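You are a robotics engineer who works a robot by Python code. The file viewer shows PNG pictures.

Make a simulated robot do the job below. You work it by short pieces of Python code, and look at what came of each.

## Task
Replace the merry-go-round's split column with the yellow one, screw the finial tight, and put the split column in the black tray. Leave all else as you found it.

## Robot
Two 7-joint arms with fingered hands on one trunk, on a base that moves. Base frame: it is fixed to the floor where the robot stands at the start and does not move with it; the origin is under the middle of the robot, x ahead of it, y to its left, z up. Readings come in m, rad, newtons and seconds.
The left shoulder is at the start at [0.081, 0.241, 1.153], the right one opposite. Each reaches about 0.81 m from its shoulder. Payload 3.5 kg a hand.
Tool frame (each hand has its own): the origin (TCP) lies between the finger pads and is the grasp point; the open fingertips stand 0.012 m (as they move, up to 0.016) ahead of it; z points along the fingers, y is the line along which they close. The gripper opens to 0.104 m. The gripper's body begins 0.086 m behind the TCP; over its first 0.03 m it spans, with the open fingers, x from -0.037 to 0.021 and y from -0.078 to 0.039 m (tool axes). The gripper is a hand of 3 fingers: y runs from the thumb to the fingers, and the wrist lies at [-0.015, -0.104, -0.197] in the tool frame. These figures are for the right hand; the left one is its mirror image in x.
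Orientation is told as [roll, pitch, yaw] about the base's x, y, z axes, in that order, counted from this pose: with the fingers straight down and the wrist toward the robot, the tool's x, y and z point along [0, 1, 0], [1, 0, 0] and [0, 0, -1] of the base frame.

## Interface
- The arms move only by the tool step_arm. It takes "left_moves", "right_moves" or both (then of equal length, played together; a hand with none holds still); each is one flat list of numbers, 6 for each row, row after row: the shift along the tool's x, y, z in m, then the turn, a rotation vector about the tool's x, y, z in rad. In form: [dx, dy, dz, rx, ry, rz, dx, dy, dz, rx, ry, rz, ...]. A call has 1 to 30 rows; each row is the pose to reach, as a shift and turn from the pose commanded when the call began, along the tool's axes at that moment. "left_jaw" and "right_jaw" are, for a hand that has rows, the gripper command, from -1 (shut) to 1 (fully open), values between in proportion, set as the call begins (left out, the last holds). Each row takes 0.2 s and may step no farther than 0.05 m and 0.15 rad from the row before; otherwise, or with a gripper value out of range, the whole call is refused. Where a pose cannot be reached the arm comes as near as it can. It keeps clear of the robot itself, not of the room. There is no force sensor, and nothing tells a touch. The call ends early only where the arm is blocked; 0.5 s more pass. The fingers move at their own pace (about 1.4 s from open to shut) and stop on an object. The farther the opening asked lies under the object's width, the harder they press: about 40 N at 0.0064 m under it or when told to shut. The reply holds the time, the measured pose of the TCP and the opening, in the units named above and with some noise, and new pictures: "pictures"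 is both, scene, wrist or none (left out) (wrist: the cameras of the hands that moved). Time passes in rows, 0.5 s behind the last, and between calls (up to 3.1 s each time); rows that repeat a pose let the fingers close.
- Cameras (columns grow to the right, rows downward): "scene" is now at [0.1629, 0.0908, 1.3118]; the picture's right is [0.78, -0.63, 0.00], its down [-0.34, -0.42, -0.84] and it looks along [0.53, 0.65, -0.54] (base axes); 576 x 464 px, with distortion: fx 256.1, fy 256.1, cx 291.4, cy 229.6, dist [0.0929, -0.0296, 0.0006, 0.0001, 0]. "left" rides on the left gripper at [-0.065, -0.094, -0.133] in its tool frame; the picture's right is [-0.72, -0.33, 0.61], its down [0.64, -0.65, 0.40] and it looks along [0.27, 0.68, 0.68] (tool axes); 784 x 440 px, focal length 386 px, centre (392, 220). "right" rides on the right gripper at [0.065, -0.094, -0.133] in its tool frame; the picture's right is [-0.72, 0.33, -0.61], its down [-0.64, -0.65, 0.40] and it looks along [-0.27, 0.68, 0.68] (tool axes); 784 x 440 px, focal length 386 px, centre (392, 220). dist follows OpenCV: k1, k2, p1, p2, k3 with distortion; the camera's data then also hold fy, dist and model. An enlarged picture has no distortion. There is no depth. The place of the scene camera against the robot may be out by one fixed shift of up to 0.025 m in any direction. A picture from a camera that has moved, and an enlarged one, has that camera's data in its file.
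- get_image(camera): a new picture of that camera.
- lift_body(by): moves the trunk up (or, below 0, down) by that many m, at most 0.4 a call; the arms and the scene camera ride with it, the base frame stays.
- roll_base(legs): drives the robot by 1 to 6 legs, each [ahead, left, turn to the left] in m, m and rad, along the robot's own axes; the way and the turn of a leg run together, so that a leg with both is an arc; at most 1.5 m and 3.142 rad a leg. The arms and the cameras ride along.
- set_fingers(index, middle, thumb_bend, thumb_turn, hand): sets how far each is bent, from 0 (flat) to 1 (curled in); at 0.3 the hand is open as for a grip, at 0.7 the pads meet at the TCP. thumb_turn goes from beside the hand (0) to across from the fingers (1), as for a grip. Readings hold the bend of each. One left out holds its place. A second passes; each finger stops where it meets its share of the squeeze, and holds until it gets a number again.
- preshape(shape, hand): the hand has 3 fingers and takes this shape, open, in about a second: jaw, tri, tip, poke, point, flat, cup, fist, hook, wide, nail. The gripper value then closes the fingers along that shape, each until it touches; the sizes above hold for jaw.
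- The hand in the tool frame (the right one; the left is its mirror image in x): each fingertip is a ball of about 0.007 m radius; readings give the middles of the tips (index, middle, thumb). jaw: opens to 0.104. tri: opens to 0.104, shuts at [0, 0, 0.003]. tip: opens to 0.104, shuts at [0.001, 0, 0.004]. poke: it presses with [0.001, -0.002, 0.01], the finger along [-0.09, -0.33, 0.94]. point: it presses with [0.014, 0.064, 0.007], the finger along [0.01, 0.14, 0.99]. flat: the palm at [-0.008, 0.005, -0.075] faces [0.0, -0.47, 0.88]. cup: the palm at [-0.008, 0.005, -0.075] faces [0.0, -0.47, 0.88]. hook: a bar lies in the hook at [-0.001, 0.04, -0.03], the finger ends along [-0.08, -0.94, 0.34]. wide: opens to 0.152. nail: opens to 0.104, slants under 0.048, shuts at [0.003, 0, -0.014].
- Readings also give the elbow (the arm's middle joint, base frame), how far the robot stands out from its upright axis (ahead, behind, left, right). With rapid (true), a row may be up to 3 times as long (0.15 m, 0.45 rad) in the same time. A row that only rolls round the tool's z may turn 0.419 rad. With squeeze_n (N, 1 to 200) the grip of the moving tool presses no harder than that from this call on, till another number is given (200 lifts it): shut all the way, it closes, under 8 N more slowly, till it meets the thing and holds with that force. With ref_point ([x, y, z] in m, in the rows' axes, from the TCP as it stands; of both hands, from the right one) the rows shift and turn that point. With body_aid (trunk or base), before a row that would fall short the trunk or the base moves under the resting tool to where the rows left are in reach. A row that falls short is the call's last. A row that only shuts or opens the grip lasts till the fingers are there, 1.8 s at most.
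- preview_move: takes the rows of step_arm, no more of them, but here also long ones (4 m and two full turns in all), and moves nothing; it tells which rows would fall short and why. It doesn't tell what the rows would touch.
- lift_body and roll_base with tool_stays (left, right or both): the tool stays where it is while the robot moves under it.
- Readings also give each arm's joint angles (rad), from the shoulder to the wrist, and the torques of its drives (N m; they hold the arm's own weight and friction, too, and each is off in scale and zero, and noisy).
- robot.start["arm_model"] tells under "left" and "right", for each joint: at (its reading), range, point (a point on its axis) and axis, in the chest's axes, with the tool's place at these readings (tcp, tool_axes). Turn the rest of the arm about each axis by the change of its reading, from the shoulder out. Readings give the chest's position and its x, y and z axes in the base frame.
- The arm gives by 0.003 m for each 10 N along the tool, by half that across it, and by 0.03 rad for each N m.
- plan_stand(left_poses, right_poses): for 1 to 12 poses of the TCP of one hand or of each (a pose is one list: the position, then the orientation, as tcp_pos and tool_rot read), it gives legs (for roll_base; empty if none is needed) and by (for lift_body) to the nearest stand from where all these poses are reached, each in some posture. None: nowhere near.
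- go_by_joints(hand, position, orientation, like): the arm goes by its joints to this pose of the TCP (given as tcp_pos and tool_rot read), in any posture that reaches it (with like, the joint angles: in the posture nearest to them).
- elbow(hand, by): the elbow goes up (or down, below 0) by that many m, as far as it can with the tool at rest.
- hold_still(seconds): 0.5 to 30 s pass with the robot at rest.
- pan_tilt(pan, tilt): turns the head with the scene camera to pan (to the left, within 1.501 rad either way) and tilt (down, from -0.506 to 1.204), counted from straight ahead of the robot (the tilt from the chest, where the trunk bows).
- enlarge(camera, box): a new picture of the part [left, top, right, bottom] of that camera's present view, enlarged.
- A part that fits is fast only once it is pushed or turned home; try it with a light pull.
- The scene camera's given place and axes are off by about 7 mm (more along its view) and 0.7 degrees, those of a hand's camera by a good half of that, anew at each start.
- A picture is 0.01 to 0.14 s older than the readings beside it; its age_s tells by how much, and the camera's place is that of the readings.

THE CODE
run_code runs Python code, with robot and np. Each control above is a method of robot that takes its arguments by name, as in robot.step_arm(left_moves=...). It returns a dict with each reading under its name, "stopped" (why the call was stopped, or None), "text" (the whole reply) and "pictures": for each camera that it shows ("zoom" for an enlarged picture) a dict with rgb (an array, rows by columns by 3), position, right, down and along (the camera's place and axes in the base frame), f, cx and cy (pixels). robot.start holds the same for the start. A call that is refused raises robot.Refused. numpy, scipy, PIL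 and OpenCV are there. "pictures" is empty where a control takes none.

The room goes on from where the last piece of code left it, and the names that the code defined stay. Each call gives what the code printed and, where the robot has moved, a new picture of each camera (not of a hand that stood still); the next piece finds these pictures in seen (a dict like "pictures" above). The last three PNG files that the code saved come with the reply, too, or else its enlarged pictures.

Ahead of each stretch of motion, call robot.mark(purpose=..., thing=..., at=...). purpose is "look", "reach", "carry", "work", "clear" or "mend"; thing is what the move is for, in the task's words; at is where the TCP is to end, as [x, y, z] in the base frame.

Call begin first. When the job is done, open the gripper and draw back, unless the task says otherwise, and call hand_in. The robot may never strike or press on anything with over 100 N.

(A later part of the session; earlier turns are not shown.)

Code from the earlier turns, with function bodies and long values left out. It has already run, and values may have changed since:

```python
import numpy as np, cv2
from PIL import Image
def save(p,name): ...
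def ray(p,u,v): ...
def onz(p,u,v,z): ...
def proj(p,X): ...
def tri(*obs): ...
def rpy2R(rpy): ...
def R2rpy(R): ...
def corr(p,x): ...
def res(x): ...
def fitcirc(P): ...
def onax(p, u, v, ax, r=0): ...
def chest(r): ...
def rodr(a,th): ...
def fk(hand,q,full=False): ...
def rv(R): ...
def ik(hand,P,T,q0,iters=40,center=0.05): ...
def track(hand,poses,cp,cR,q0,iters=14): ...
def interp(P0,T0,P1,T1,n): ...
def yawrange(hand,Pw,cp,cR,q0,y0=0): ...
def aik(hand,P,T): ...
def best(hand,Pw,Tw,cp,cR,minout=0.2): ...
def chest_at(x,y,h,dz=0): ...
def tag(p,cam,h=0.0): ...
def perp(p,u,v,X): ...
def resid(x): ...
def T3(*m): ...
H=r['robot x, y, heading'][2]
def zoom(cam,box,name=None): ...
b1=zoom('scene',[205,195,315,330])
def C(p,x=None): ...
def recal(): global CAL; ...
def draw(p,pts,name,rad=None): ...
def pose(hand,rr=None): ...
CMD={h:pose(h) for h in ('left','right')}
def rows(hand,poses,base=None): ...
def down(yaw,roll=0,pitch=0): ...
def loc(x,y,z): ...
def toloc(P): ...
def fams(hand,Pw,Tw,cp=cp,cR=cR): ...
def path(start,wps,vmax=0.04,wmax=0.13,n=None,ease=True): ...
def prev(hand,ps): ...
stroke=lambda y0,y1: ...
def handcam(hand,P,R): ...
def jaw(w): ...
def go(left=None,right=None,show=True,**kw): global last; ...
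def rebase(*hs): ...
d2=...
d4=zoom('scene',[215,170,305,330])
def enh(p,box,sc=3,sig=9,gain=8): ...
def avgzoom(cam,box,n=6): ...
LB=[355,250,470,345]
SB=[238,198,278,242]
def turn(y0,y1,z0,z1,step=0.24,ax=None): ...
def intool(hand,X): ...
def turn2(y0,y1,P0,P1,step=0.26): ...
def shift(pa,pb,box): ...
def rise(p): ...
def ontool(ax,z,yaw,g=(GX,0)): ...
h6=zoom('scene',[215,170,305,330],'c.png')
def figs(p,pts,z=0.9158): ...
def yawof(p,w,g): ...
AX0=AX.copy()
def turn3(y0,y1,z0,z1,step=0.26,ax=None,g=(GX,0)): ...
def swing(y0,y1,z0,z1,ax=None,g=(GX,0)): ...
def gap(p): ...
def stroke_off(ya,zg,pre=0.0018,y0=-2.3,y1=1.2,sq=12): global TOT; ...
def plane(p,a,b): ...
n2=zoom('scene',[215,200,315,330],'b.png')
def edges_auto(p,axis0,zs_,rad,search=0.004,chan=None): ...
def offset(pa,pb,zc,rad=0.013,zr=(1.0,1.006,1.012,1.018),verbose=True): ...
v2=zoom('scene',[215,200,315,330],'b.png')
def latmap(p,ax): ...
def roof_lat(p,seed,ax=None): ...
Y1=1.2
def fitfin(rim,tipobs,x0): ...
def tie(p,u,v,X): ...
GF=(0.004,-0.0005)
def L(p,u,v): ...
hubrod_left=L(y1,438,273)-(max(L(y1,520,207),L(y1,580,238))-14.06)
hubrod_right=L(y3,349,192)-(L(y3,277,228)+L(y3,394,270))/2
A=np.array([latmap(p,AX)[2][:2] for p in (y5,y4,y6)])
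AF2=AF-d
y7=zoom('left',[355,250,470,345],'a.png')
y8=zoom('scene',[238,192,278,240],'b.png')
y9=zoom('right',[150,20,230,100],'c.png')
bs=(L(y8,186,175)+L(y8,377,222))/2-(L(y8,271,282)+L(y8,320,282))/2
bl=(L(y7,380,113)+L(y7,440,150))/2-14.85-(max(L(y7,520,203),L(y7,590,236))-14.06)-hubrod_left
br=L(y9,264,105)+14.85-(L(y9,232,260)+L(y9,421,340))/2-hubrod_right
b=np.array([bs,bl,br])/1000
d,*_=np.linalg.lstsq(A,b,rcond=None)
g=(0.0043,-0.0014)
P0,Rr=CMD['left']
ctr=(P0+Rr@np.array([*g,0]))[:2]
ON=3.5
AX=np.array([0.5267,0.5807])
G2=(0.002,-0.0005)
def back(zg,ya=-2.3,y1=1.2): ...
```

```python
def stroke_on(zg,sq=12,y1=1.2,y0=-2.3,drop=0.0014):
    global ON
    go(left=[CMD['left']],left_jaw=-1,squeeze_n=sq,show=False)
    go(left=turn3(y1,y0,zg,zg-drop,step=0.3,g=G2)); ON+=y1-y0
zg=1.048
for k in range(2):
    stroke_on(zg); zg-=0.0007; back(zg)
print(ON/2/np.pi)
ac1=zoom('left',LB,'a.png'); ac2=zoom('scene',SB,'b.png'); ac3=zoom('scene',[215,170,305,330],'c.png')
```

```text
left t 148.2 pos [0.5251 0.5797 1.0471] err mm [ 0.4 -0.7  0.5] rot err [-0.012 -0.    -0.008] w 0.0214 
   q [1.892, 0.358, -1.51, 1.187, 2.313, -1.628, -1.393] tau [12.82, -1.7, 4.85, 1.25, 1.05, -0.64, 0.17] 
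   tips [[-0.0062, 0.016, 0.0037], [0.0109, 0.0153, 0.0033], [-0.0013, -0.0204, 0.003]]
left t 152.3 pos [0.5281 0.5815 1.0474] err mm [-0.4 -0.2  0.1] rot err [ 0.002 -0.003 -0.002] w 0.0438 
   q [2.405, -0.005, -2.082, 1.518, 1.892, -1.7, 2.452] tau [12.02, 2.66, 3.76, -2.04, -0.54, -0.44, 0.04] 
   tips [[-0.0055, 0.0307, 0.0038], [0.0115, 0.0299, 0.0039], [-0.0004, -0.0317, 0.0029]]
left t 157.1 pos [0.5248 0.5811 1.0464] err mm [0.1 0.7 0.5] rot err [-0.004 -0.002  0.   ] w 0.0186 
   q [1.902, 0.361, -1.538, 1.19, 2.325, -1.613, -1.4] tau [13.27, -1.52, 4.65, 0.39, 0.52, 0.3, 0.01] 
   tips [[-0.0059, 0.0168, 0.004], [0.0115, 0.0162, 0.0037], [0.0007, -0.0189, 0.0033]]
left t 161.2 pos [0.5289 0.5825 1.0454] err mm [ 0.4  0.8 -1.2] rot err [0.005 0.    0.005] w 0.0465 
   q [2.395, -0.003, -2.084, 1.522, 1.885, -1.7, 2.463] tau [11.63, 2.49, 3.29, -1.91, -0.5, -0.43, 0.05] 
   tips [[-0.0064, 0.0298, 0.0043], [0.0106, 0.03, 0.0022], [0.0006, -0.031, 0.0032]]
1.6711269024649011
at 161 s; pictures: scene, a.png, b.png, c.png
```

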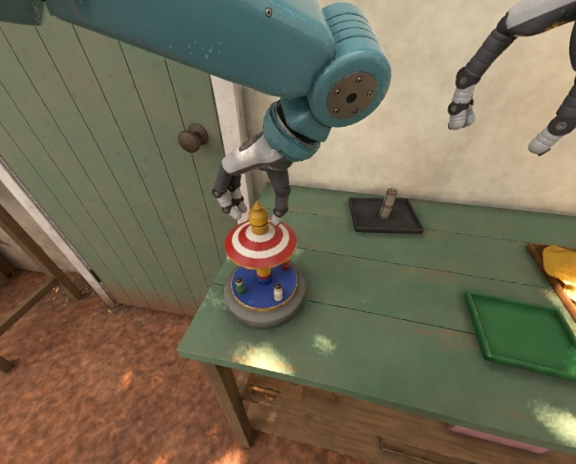

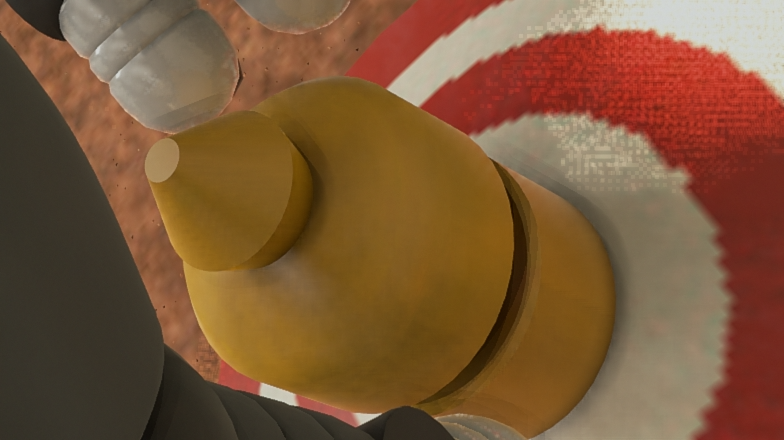

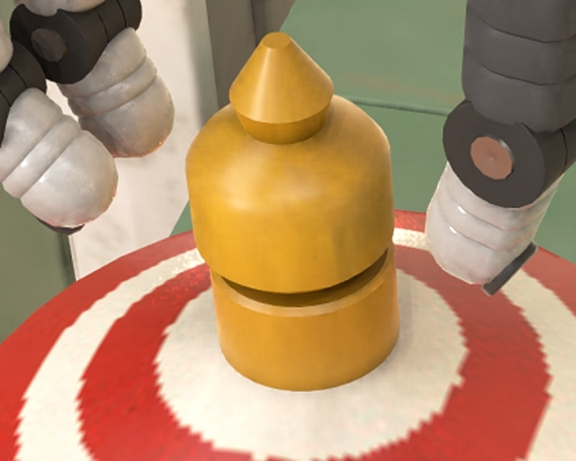

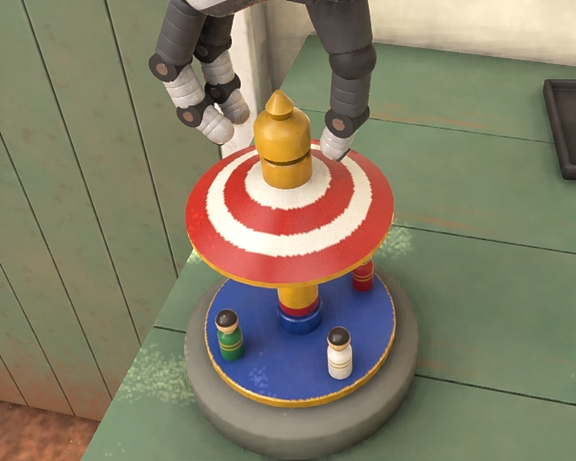

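```python
for k in range(3):
    stroke_on(zg); zg-=0.0007; back(zg)
print(ON/2/np.pi,zg)
ad1=zoom('left',LB,'a.png'); ad2=zoom('scene',SB,'b.png'); ad3=zoom('scene',[215,170,305,330],'c.png')
```

```text
left t 166.0 pos [0.5263 0.5806 1.0448] err mm [ 1.6  0.2 -0.4] rot err [-0.008 -0.004 -0.007] w 0.0209 
   q [1.901, 0.361, -1.527, 1.194, 2.321, -1.616, -1.4] tau [13.78, -1.18, 5.8, 0.82, 1.21, -0.46, 0.16] 
   tips [[-0.0055, 0.0176, 0.0044], [0.0114, 0.0153, 0.0046], [-0.0003, -0.0201, 0.003]]
left t 170.1 pos [0.529  0.5813 1.0458] err mm [ 0.5 -0.4 -0.1] rot err [ 0.006 -0.003  0.007] w 0.044 
   q [2.396, -0.01, -2.084, 1.517, 1.888, -1.702, 2.463] tau [12.2, 2.91, 3.66, -2.91, -0.52, -0.61, 0.08] 
   tips [[-0.006, 0.0293, 0.0037], [0.0108, 0.0301, 0.0038], [0.0005, -0.0305, 0.0034]]
left t 174.8 pos [0.5237 0.5803 1.0437] err mm [-1.  -0.1 -0.8] rot err [-0.013 -0.004 -0.002] w 0.0202 
   q [1.881, 0.365, -1.52, 1.192, 2.311, -1.616, -1.401] tau [13.44, -1.87, 5.12, 0.33, 0.63, 0.72, -0.09] 
   tips [[-0.006, 0.0153, 0.0033], [0.0115, 0.0162, 0.0038], [0.0001, -0.0201, 0.0024]]
left t 178.9 pos [0.5286 0.5818 1.0447] err mm [ 0.1  0.1 -0.5] rot err [ 0.004 -0.003  0.004] w 0.0463 
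   q [2.4, -0.009, -2.091, 1.52, 1.892, -1.693, 2.461] tau [11.75, 2.57, 3.32, -2.26, -0.55, -0.4, 0.07] 
   tips [[-0.0056, 0.0288, 0.0041], [0.0121, 0.0299, 0.003], [0.0005, -0.0316, 0.003]]
left t 183.6 pos [0.524  0.5819 1.0438] err mm [-0.7  1.5 -0. ] rot err [-0.003 -0.003  0.001] w 0.0232 
   q [1.897, 0.368, -1.531, 1.203, 2.316, -1.611, -1.396] tau [14.28, -0.77, 5.2, -0.42, 0.35, 0.54, -0.01] 
   tips [[-0.006, 0.0163, 0.0025], [0.0107, 0.0176, 0.0041], [0.0008, -0.0181, 0.0026]]
left t 187.9 pos [0.5292 0.5818 1.0441] err mm [ 0.7  0.1 -0.4] rot err [0.002 0.004 0.001] w 0.0445 
   q [2.389, -0.007, -2.079, 1.517, 1.883, -1.705, 2.459] tau [12.41, 3.23, 3.65, -2.21, -0.55, -0.47, 0.17] 
   tips [[-0.0064, 0.0289, 0.0042], [0.0106, 0.0299, 0.0043], [0.0003, -0.0307, 0.0019]]
3.3422538049298023 1.0445000000000004
at 188 s; pictures: scene, a.png, b.png, c.png
```

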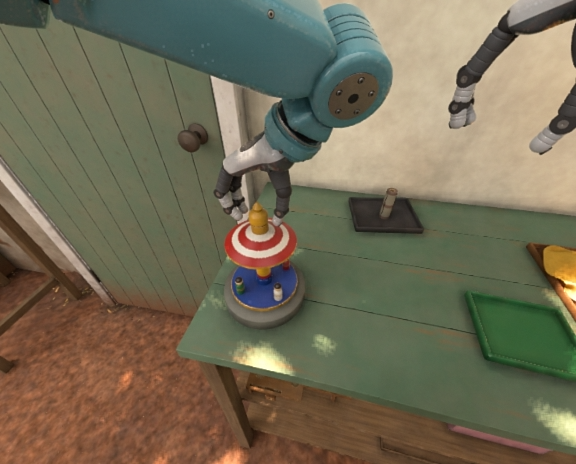

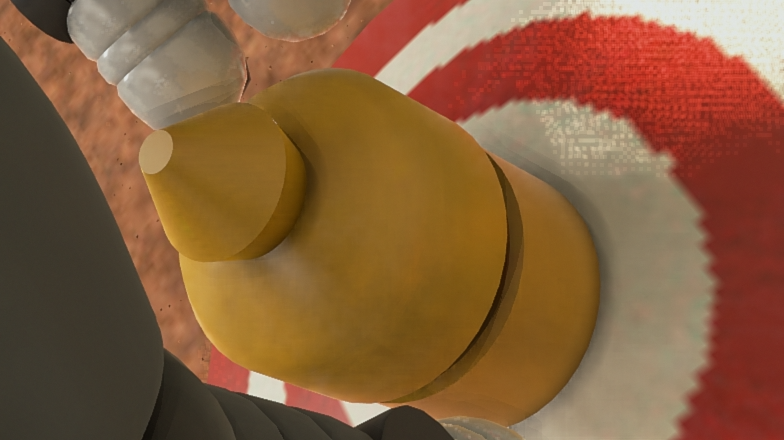

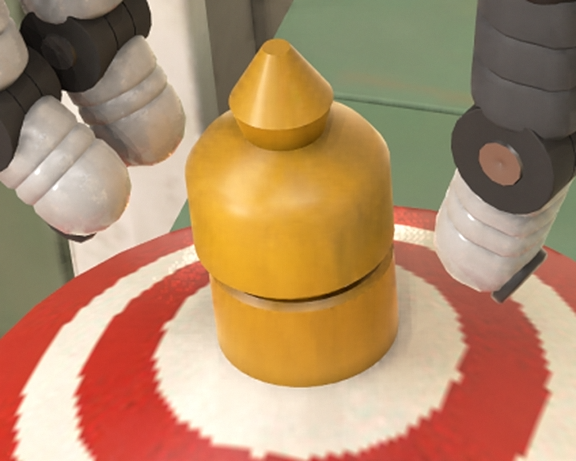

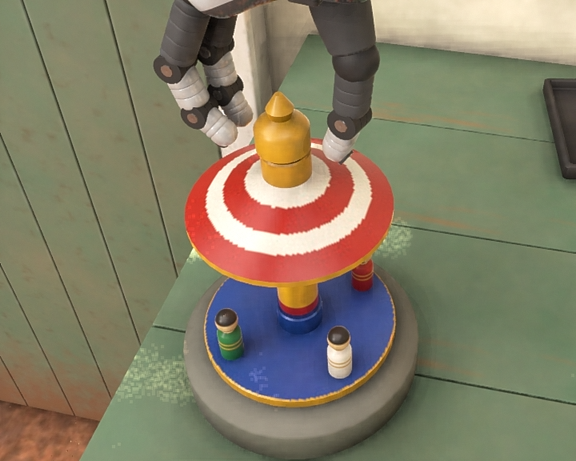

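```python
from scipy.ndimage import map_coordinates, gaussian_filter
BB=[218,280,310,330]
bs0=zoom('scene',BB,'a.png')
def unwrap(p,ax,a0=150,a1=330,n=720):
    q=C(p); img=p.get('f32',p['rgb']).astype(np.float32).mean(2)
    prof=[(0.068,0.8705),(0.070,0.8705),(0.072,0.8705),(0.074,0.8695),(0.076,0.868),(0.078,0.8655),(0.079,0.862),(0.079,0.859),(0.079,0.856),(0.079,0.853),(0.079,0.850),(0.079,0.847),(0.079,0.844)]
    prof=np.array(prof); t=np.linspace(0,len(prof)-1,60); rr_=np.interp(t,np.arange(len(prof)),prof[:,0]); zz=np.interp(t,np.arange(len(prof)),prof[:,1])
    an=np.radians(np.linspace(a0,a1,n)); X=np.stack([ax[0]+rr_[:,None]*np.cos(an),ax[1]+rr_[:,None]*np.sin(an),zz[:,None]+0*an],-1)-q['position']
    u=X@q['right']/(X@q['along'])*q['f']+q['cx']; v=X@q['down']/(X@q['along'])*q['f']+q['cy']
    U=np.log(map_coordinates(img,[v,u],order=1,mode='nearest')+1); return gaussian_filter(U,1.5)-gaussian_filter(U,(1.5,40))
Us=[unwrap(p,ax,150,290,560) for p,ax in ((b1,AX0),(d2,AX0),(d4,AX0),(h6,AX),(n2,AX),(v2,AX),(ad3,AX),(bs0,AX))]
Image.fromarray(cv2.resize(np.clip(np.vstack(Us)*2500+128,0,255).astype(np.uint8),None,fx=2,fy=2)).save('b.png')
```

```text
at 188 s; pictures: a.png, b.png
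```

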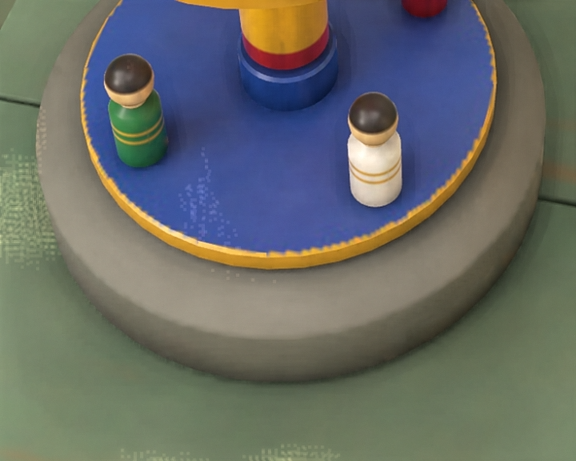

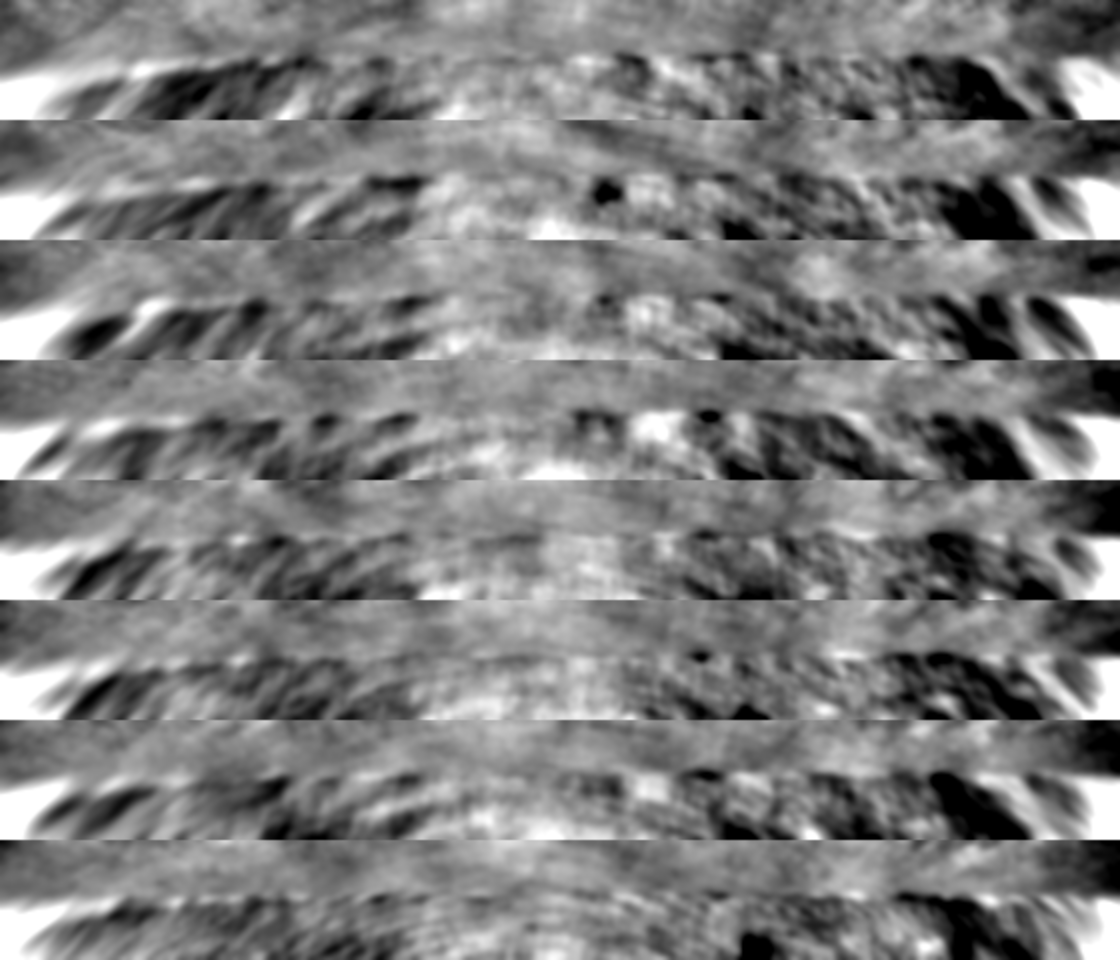

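```python
G3=(0.0018,-0.0003); zg=1.0445
def deckyaw():
    p=zoom('scene',[222,268,300,312]); q=C(p); lab=cv2.cvtColor(p['rgb'],cv2.COLOR_RGB2LAB).astype(int); out=[]
    for guess in ((240,279.5),(277.5,287)):
        u0,v0=proj(q,onz(C(tag(dict(SC),'scene',H)),*guess,0.917))
        m=(lab[...,0]<75)&(np.abs(lab[...,2]-128)<14)&(np.abs(lab[...,1]-128)<12); yy,xx=np.nonzero(m); k=(xx-u0)**2+(yy-v0)**2<45**2
        out.append(onz(q,xx[k].mean(),yy[k].mean(),0.919)[:2])
    d=out[1]-out[0]; return round(float(np.degrees(np.arctan2(d[1],d[0]))),2),((out[0]+out[1])/2).round(4),p
SC=robot.get_image(camera='scene')['pictures']['scene']
a=deckyaw(); print(a[:2]); save(a[2],'c.png')
go(left=[CMD['left']],left_jaw=-1,squeeze_n=35)
go(left=turn3(1.2,-1.3,zg,zg-0.0018,step=0.26,g=G3)); YW=-1.3
print(deckyaw()[:2])
ae1=zoom('left',LB,'a.png'); ae2=zoom('scene',SB,'b.png')
```

```text
(-65.83, array([0.4944, 0.5656]))
left t 189.4 pos [0.5283 0.581  1.0434] err mm [-0.2 -0.7 -1.1] rot err [ 0.001  0.002 -0.003] w 0.0211 
   q [2.391, -0.005, -2.079, 1.52, 1.883, -1.703, 2.461] tau [12.1, 2.68, 3.05, -3.11, -0.92, -0.58, 0.24] 
   tips [[-0.0071, 0.0181, 0.0033], [0.0123, 0.0153, 0.0036], [-0.0001, -0.0181, 0.0026]]
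left t 192.1 pos [0.5267 0.5807 1.0423] err mm [ 0.9  1.6 -0.4] rot err [ 0.001 -0.005 -0.005] w 0.0187 
   q [2.089, 0.656, -1.758, 1.759, 2.016, -0.92, -0.291] tau [11.25, -2.88, 6.03, -0.09, 0.56, 0.82, 0.13] 
   tips [[-0.0023, 0.0189, 0.0035], [0.0125, 0.0146, 0.003], [0.0, -0.0172, 0.0026]]
(-65.77, array([0.4943, 0.5655]))
at 192 s; pictures: scene, left, c.png, a.png, b.png
```

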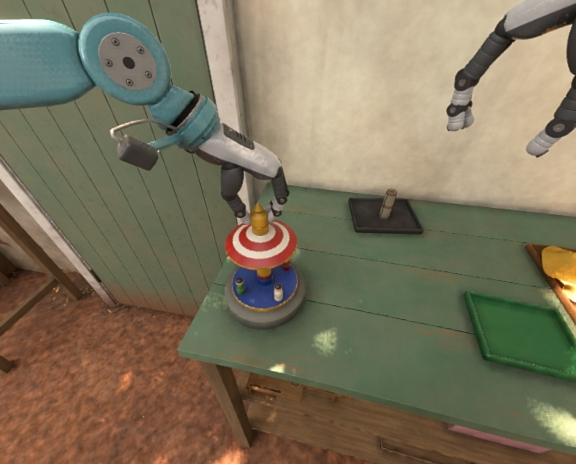

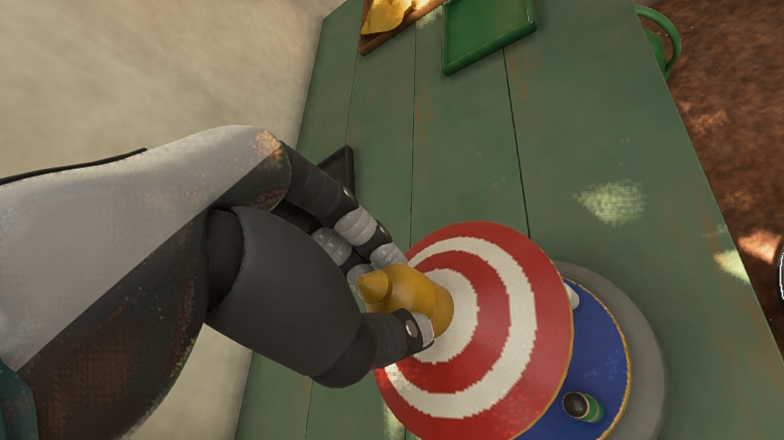

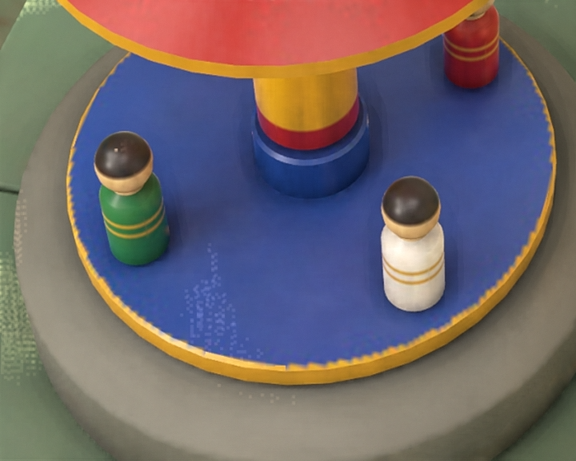

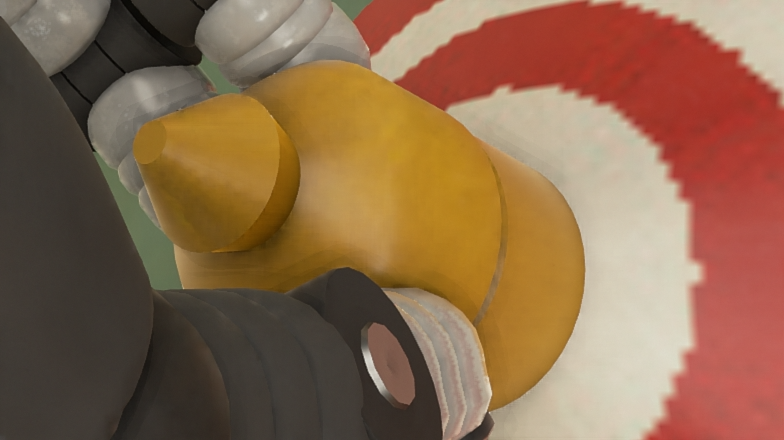

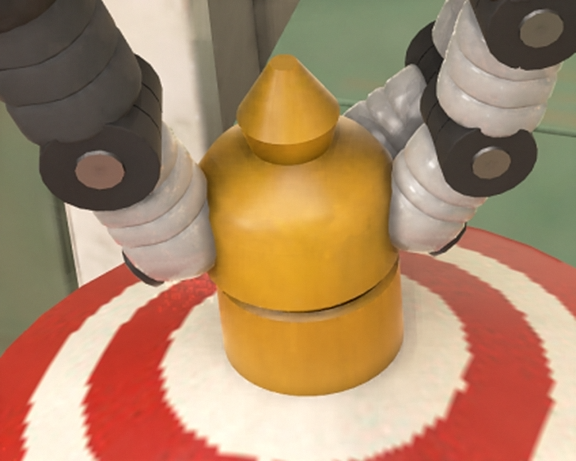

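```python
FB=[244,200,278,234]
def avgz(cam,box,n=8):
    acc=None
    for i in range(n):
        p=zoom(cam,box); f=p['rgb'].astype(np.float32); f=f/f.mean()*128; acc=f if acc is None else acc+f
    p=dict(p); p['f32']=acc/n; return p
def hp(p,sig=14,gain=2200):
    g=np.log(p['f32'][...,0]*0.5+p['f32'][...,1]*0.5+1); return np.clip((cv2.GaussianBlur(g,(0,0),1.5)-cv2.GaussianBlur(g,(0,0),sig))*gain+128,0,255).astype(np.uint8)
TS=[avgz('scene',FB)]; TL=[avgz('left',LB)]
go(left=[ontool(AX,zg-0.002,y,G3) for y in (-1.42,-1.56,-1.7)]); YW=-1.7
print(deckyaw()[:2])
TS.append(avgz('scene',FB)); TL.append(avgz('left',LB))
Image.fromarray(np.hstack([hp(p)[30:430,130:450] for p in TS])).resize((1280,800)).save('a.png')
Image.fromarray(np.hstack([hp(p)[40:340,120:520] for p in TL])).resize((1400,525)).save('b.png')
save(TS[-1],'c.png')
```

```text
left t 193.2 pos [0.5265 0.5806 1.042 ] err mm [ 1.3  1.  -0.5] rot err [-0.004 -0.005  0.001] w 0.0192 
   q [1.953, 0.578, -1.606, 1.548, 2.197, -1.175, -0.801] tau [11.61, -2.26, 5.9, 0.37, 0.77, 0.48, 0.13] 
   tips [[-0.0024, 0.0189, 0.0025], [0.012, 0.0156, 0.0032], [0.0011, -0.0183, 0.0022]]
(-65.81, array([0.4943, 0.5654]))
at 193 s; pictures: scene, left, a.png, b.png, c.png
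```

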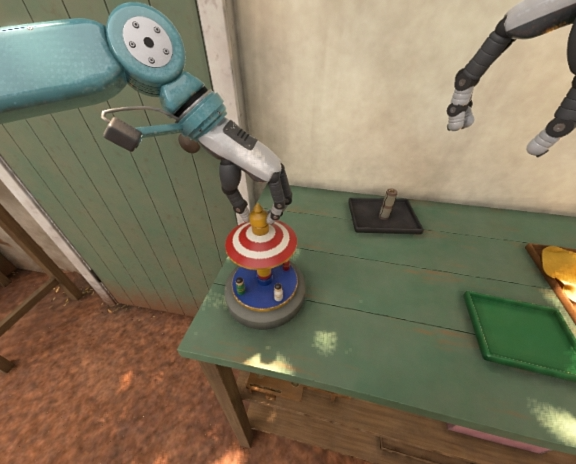

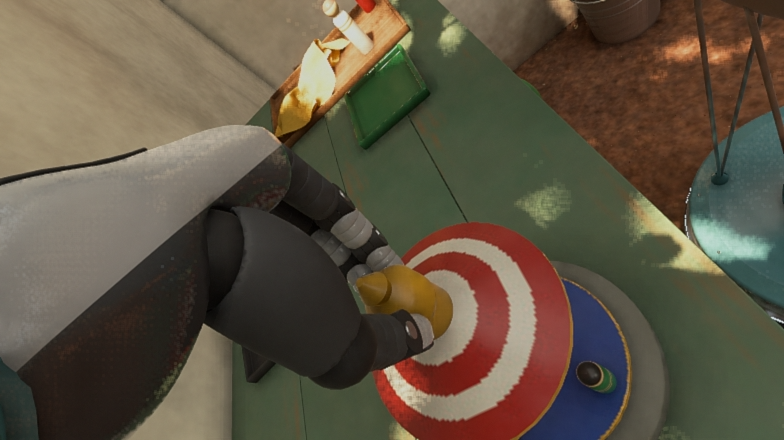

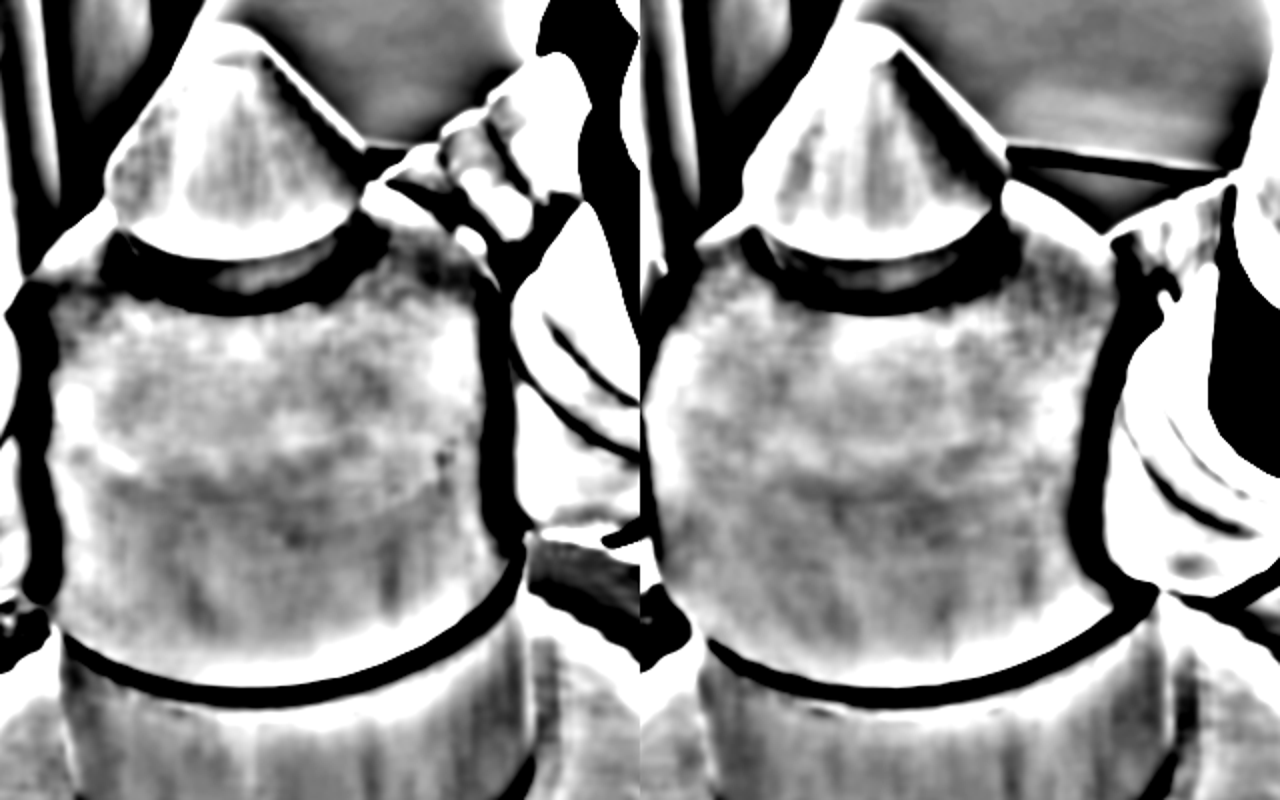

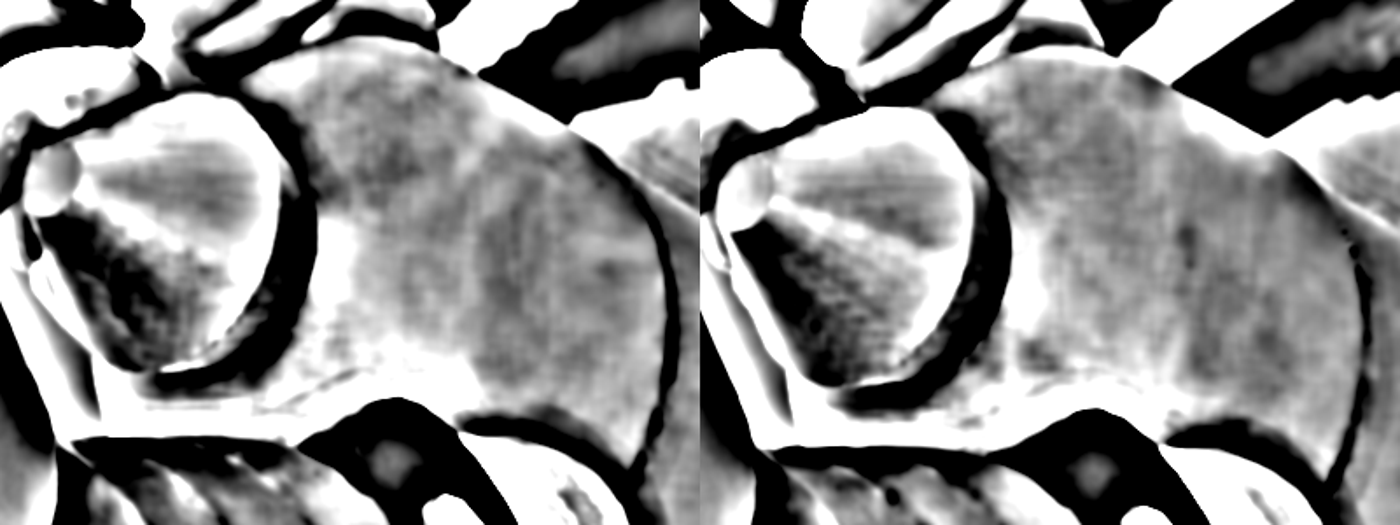

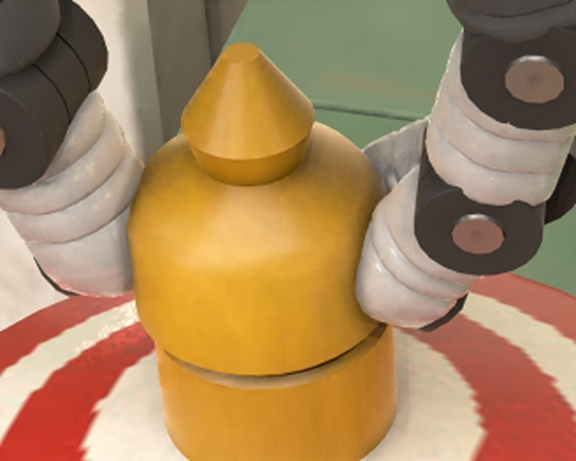

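```python
rng=np.random.default_rng(0)
def multi(cam,box,n=12):
    ref=zoom(cam,box); acc=np.zeros(ref['rgb'].shape,np.float32); wt=np.zeros(ref['rgb'].shape[:2],np.float32); Hh,Ww=wt.shape
    for i in range(n):
        e=rng.integers(0,7,4); p=zoom(cam,[box[0]-e[0],box[1]-e[1],box[2]+e[2],box[3]+e[3]]); k=p['f']/ref['f']
        M=np.array([[k,0,p['cx']-k*ref['cx']],[0,k,p['cy']-k*ref['cy']]])
        f=cv2.warpAffine(p['rgb'].astype(np.float32),M,(Ww,Hh),flags=cv2.INTER_LINEAR|cv2.WARP_INVERSE_MAP,borderMode=cv2.BORDER_REPLICATE)
        acc+=f/f[Hh//3:2*Hh//3,Ww//3:2*Ww//3].mean()*128
    out=dict(ref); out['f32']=acc/n; return out
MS=[multi('scene',FB),multi('scene',FB)]
Image.fromarray(np.hstack([hp(p)[30:430,130:450] for p in [TS[1]]+MS])).resize((1440,600)).save('a.png')
ML=[multi('left',LB),multi('left',LB)]
Image.fromarray(np.hstack([hp(p)[40:340,120:520] for p in ML])).resize((1400,525)).save('b.png')
save(MS[0],'c.png')
```

```text
at 193 s; pictures: a.png, b.png, c.png
```

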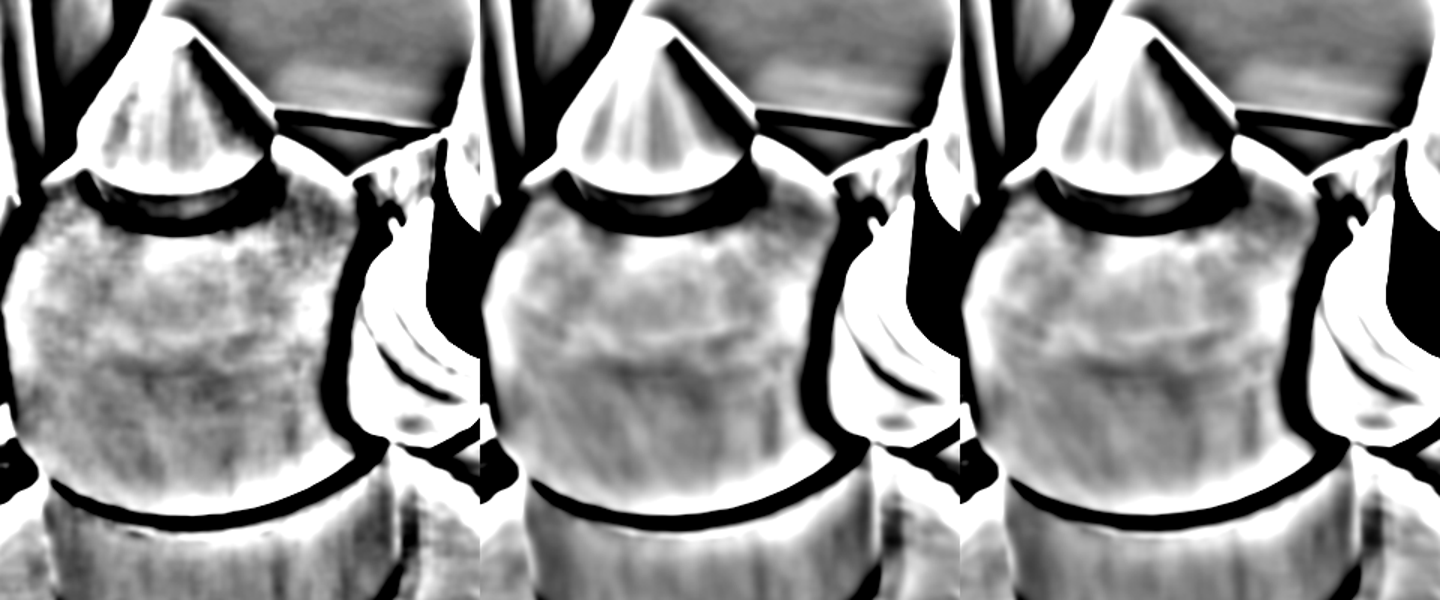

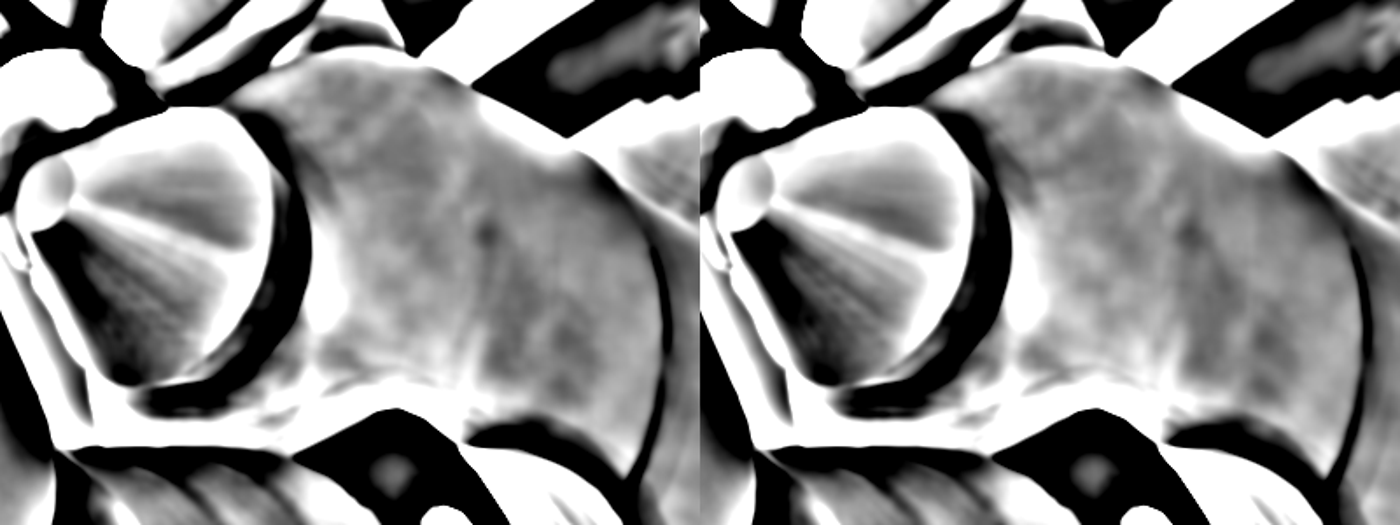

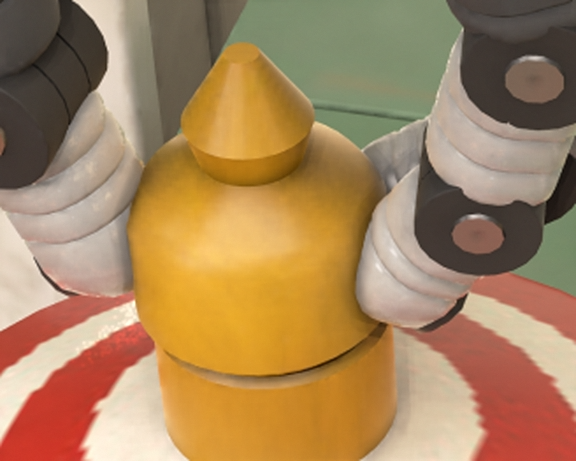

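```python
def taus(n=10):
    T=[];Y=[]
    for i in range(n):
        r_=robot.get_image(camera='left')
        if 'left_joint torques' in r_: T.append(r_['left_joint torques']); Y.append(r_['left_tool_rot'][2])
    return (np.mean(T,0).round(2),np.std(T,0).round(2),np.mean(Y)) if T else None
print(taus())
go(left=[ontool(AX,zg-0.0022,y,G3) for y in (-1.82,-1.96,-2.1)]); YW=-2.1
print(deckyaw()[:2]); print(taus())
af1=zoom('left',LB,'a.png'); af2=zoom('scene',SB,'b.png')
```

```text
None
left t 194.3 pos [0.5273 0.5819 1.0423] err mm [2.4 1.6 0. ] rot err [-0.001 -0.002  0.001] w 0.0168 
   q [1.909, 0.438, -1.552, 1.309, 2.3, -1.464, -1.216] tau [13.85, -1.17, 5.15, 1.14, 1.22, -0.84, 0.26] 
   tips [[-0.0064, 0.0176, 0.0027], [0.012, 0.0146, 0.0047], [0.009, -0.016, 0.0013]]
(-65.76, array([0.4941, 0.5656]))
None
at 194 s; pictures: scene, left, a.png, b.png
```

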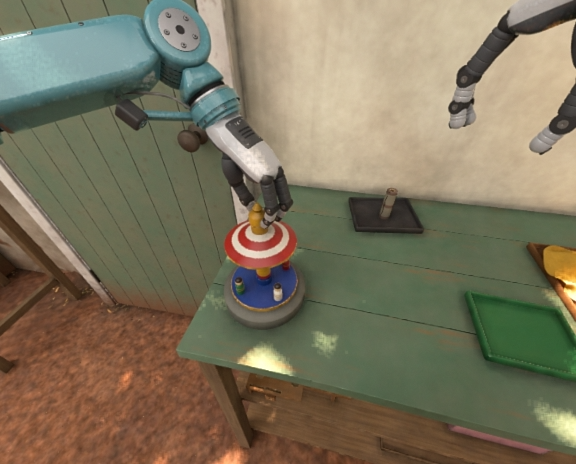

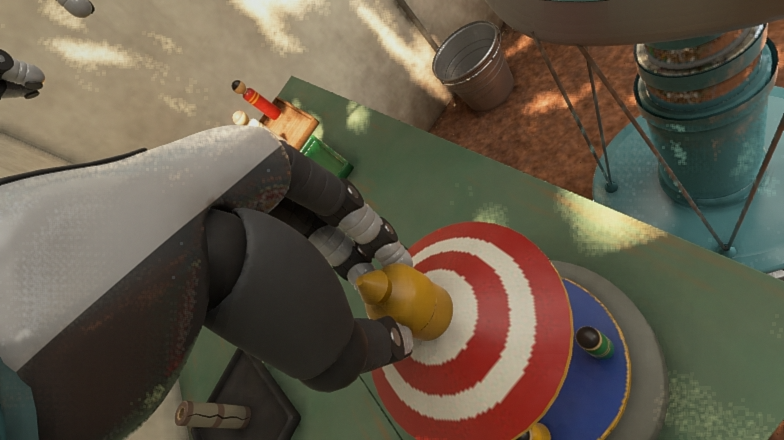

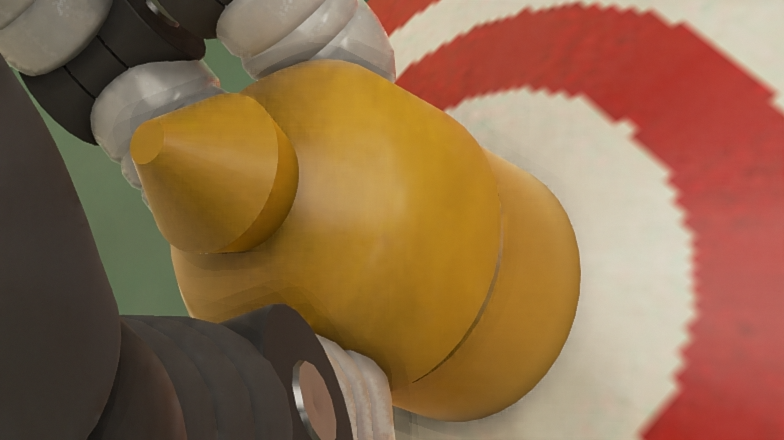

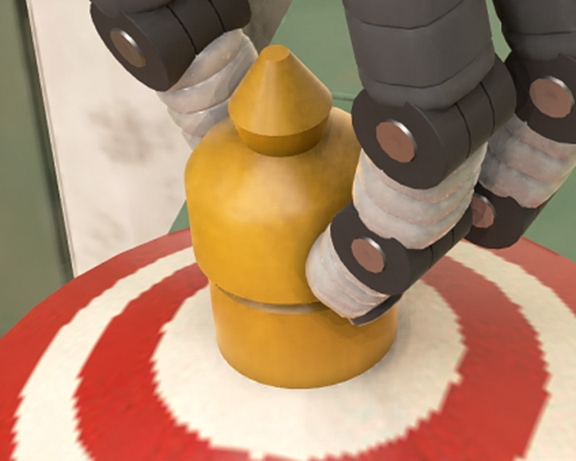

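```python
go(left=[ontool(AX,zg-0.0024,y,G3) for y in (-2.2,-2.33,-2.45)]); YW=-2.45
print(deckyaw()[:2])
ag1=zoom('left',LB,'a.png'); ag2=zoom('scene',SB,'b.png')
```

```text
left t 195.4 pos [0.5285 0.5801 1.0431] err mm [ 3.6 -0.8  1. ] rot err [ 0.    -0.01  -0.003] w 0.0167 
   q [1.895, 0.293, -1.532, 1.098, 2.314, -1.714, -1.546] tau [11.82, 0.16, 2.97, 2.36, 0.86, -2.15, 0.42] 
   tips [[-0.006, 0.0199, 0.0043], [0.0118, 0.0075, -0.0003], [-0.0038, -0.0157, 0.0019]]
(-65.61, array([0.4924, 0.566 ]))
at 196 s; pictures: scene, left, a.png, b.png
```

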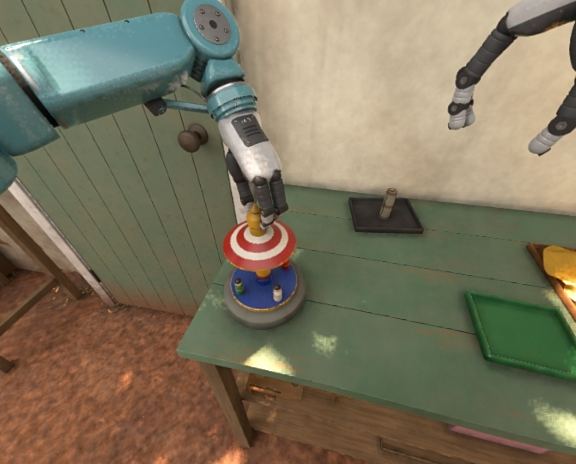

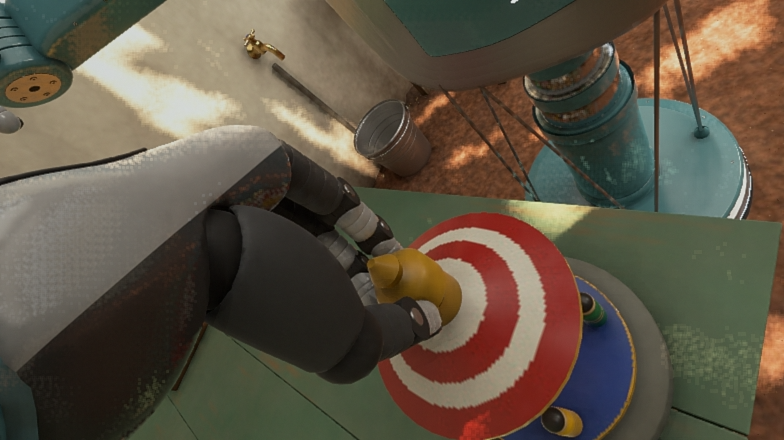

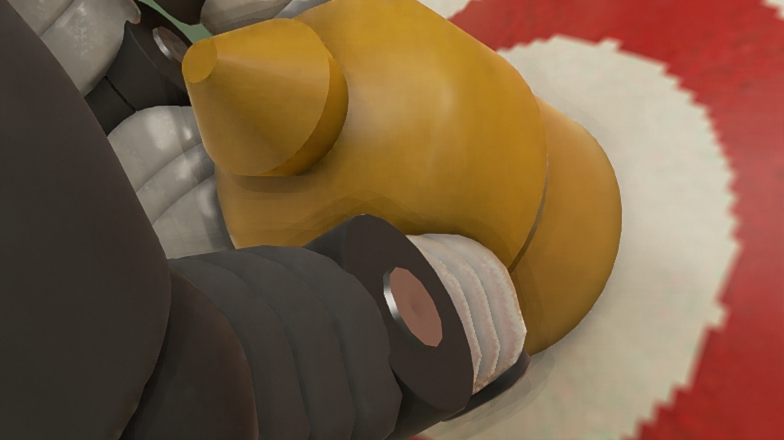

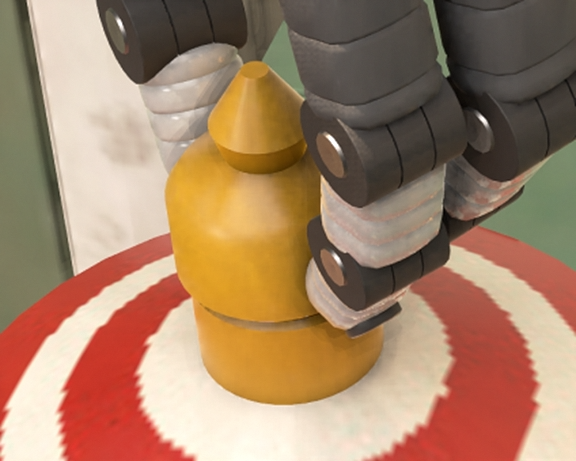

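```python
zg=1.0445; G4=(0.003,-0.0003); YA=0.2
go(left=[CMD['left'],ontool(AX,zg,YW+0.05,G3)]+swing(YW+0.05,YA,zg,zg,g=G4),left_jaw=jaw(0.048))
print(deckyaw()[:2])
ah1=zoom('left',LB,'a.png'); ah2=zoom('scene',SB,'b.png'); ah3=zoom('right',[150,20,230,100],'c.png')
```

```text
left t 199.1 pos [0.5313 0.5787 1.0447] err mm [ 2.2 -0.1  0.2] rot err [ 0.004 -0.004  0.002] w 0.0493 
   q [2.491, 0.288, -2.086, 1.965, 1.491, -1.203, 1.829] tau [11.14, 0.6, 4.08, -3.0, -0.52, -0.31, 0.12] 
   tips [[-0.0059, 0.0309, 0.0037], [0.0102, 0.0312, 0.0046], [0.0001, -0.0315, 0.0028]]
(-65.82, array([0.4941, 0.5656]))
at 199 s; pictures: scene, left, a.png, b.png, c.png
```

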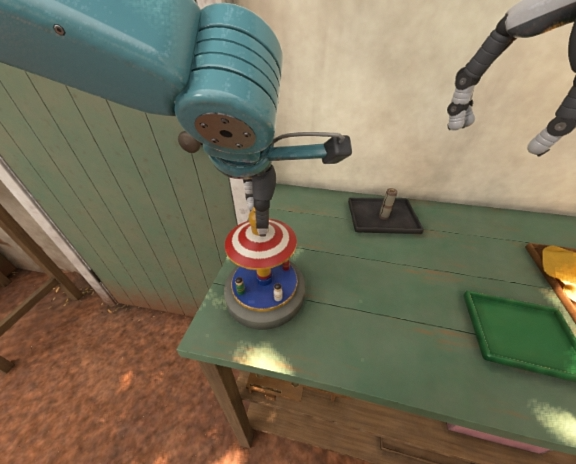

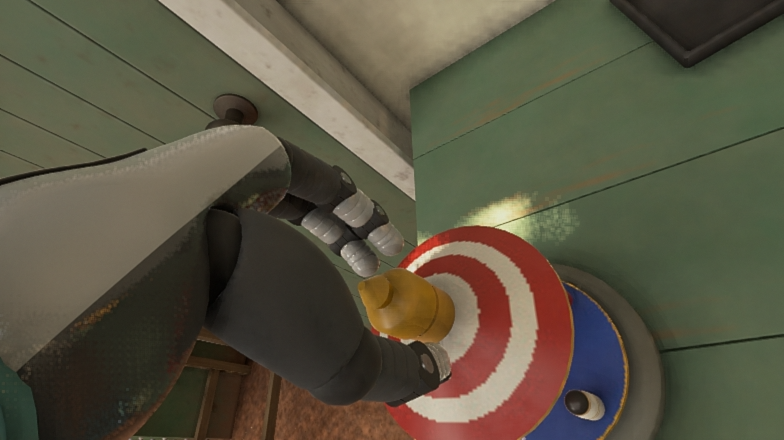

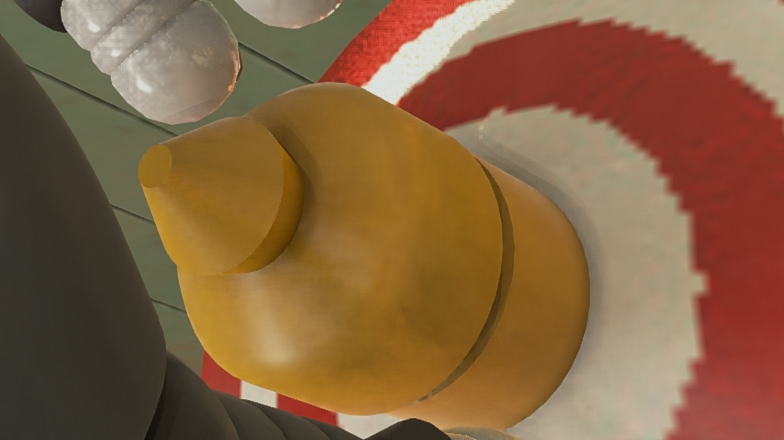

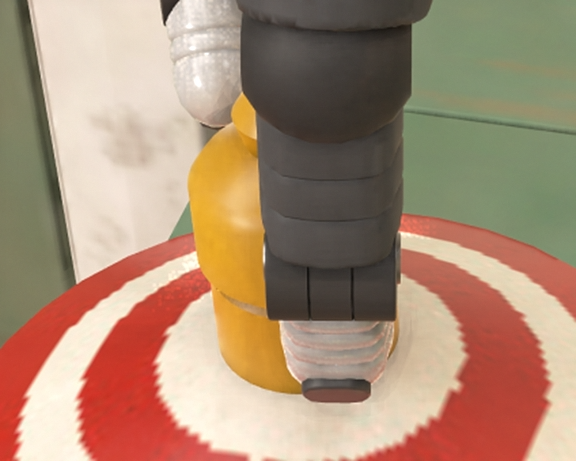

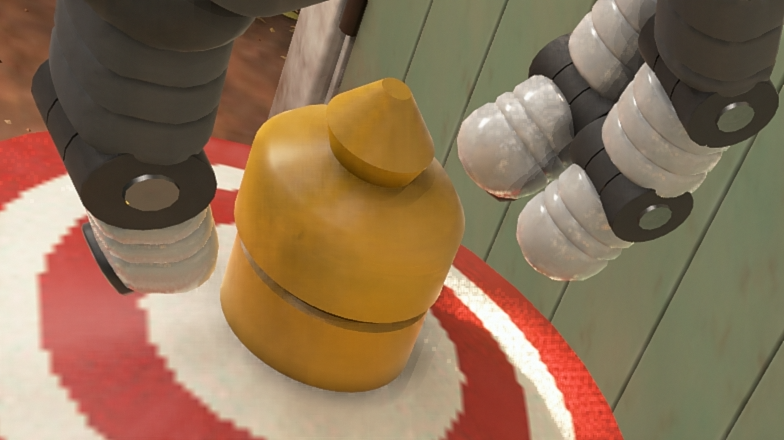

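```python
RB=[165,30,215,92]
go(left=[CMD['left']],left_jaw=-1,squeeze_n=26)
MR=[multi('right',RB)]
go(left=[ontool(AX,zg-0.001,y,G4) for y in (YA-0.12,YA-0.24,YA-0.36,YA-0.45)]); YW=YA-0.45
print(deckyaw()[:2])
MR.append(multi('right',RB))
Image.fromarray(np.hstack([hp(p)[30:420,230:560] for p in MR])).resize((1320,780)).save('a.png')
ai1=zoom('left',LB,'b.png'); save(MR[1],'c.png')
```

```text
left t 200.8 pos [0.529  0.5784 1.045 ] err mm [-0.1 -0.4  0.5] rot err [ 0.004 -0.001 -0.005] w 0.0218 
   q [2.489, 0.288, -2.086, 1.965, 1.489, -1.203, 1.826] tau [10.92, 1.14, 4.18, -2.92, -0.54, -0.31, 0.13] 
   tips [[-0.0069, 0.0162, 0.0042], [0.0108, 0.0182, 0.0028], [0.0004, -0.0188, 0.0021]]
left t 202.1 pos [0.5282 0.578  1.0434] err mm [ 0.2  0.  -0.1] rot err [-0.001 -0.01  -0.001] w 0.0196 
   q [2.456, 0.459, -2.073, 2.032, 1.412, -0.97, 1.395] tau [9.37, -0.02, 3.96, -1.54, -0.36, -0.16, 0.13] 
   tips [[-0.0056, 0.0149, 0.0046], [0.0119, 0.0172, 0.004], [-0.0013, -0.0192, 0.0032]]
(-65.94, array([0.4946, 0.565 ]))
at 202 s; pictures: scene, left, a.png, b.png, c.png
```

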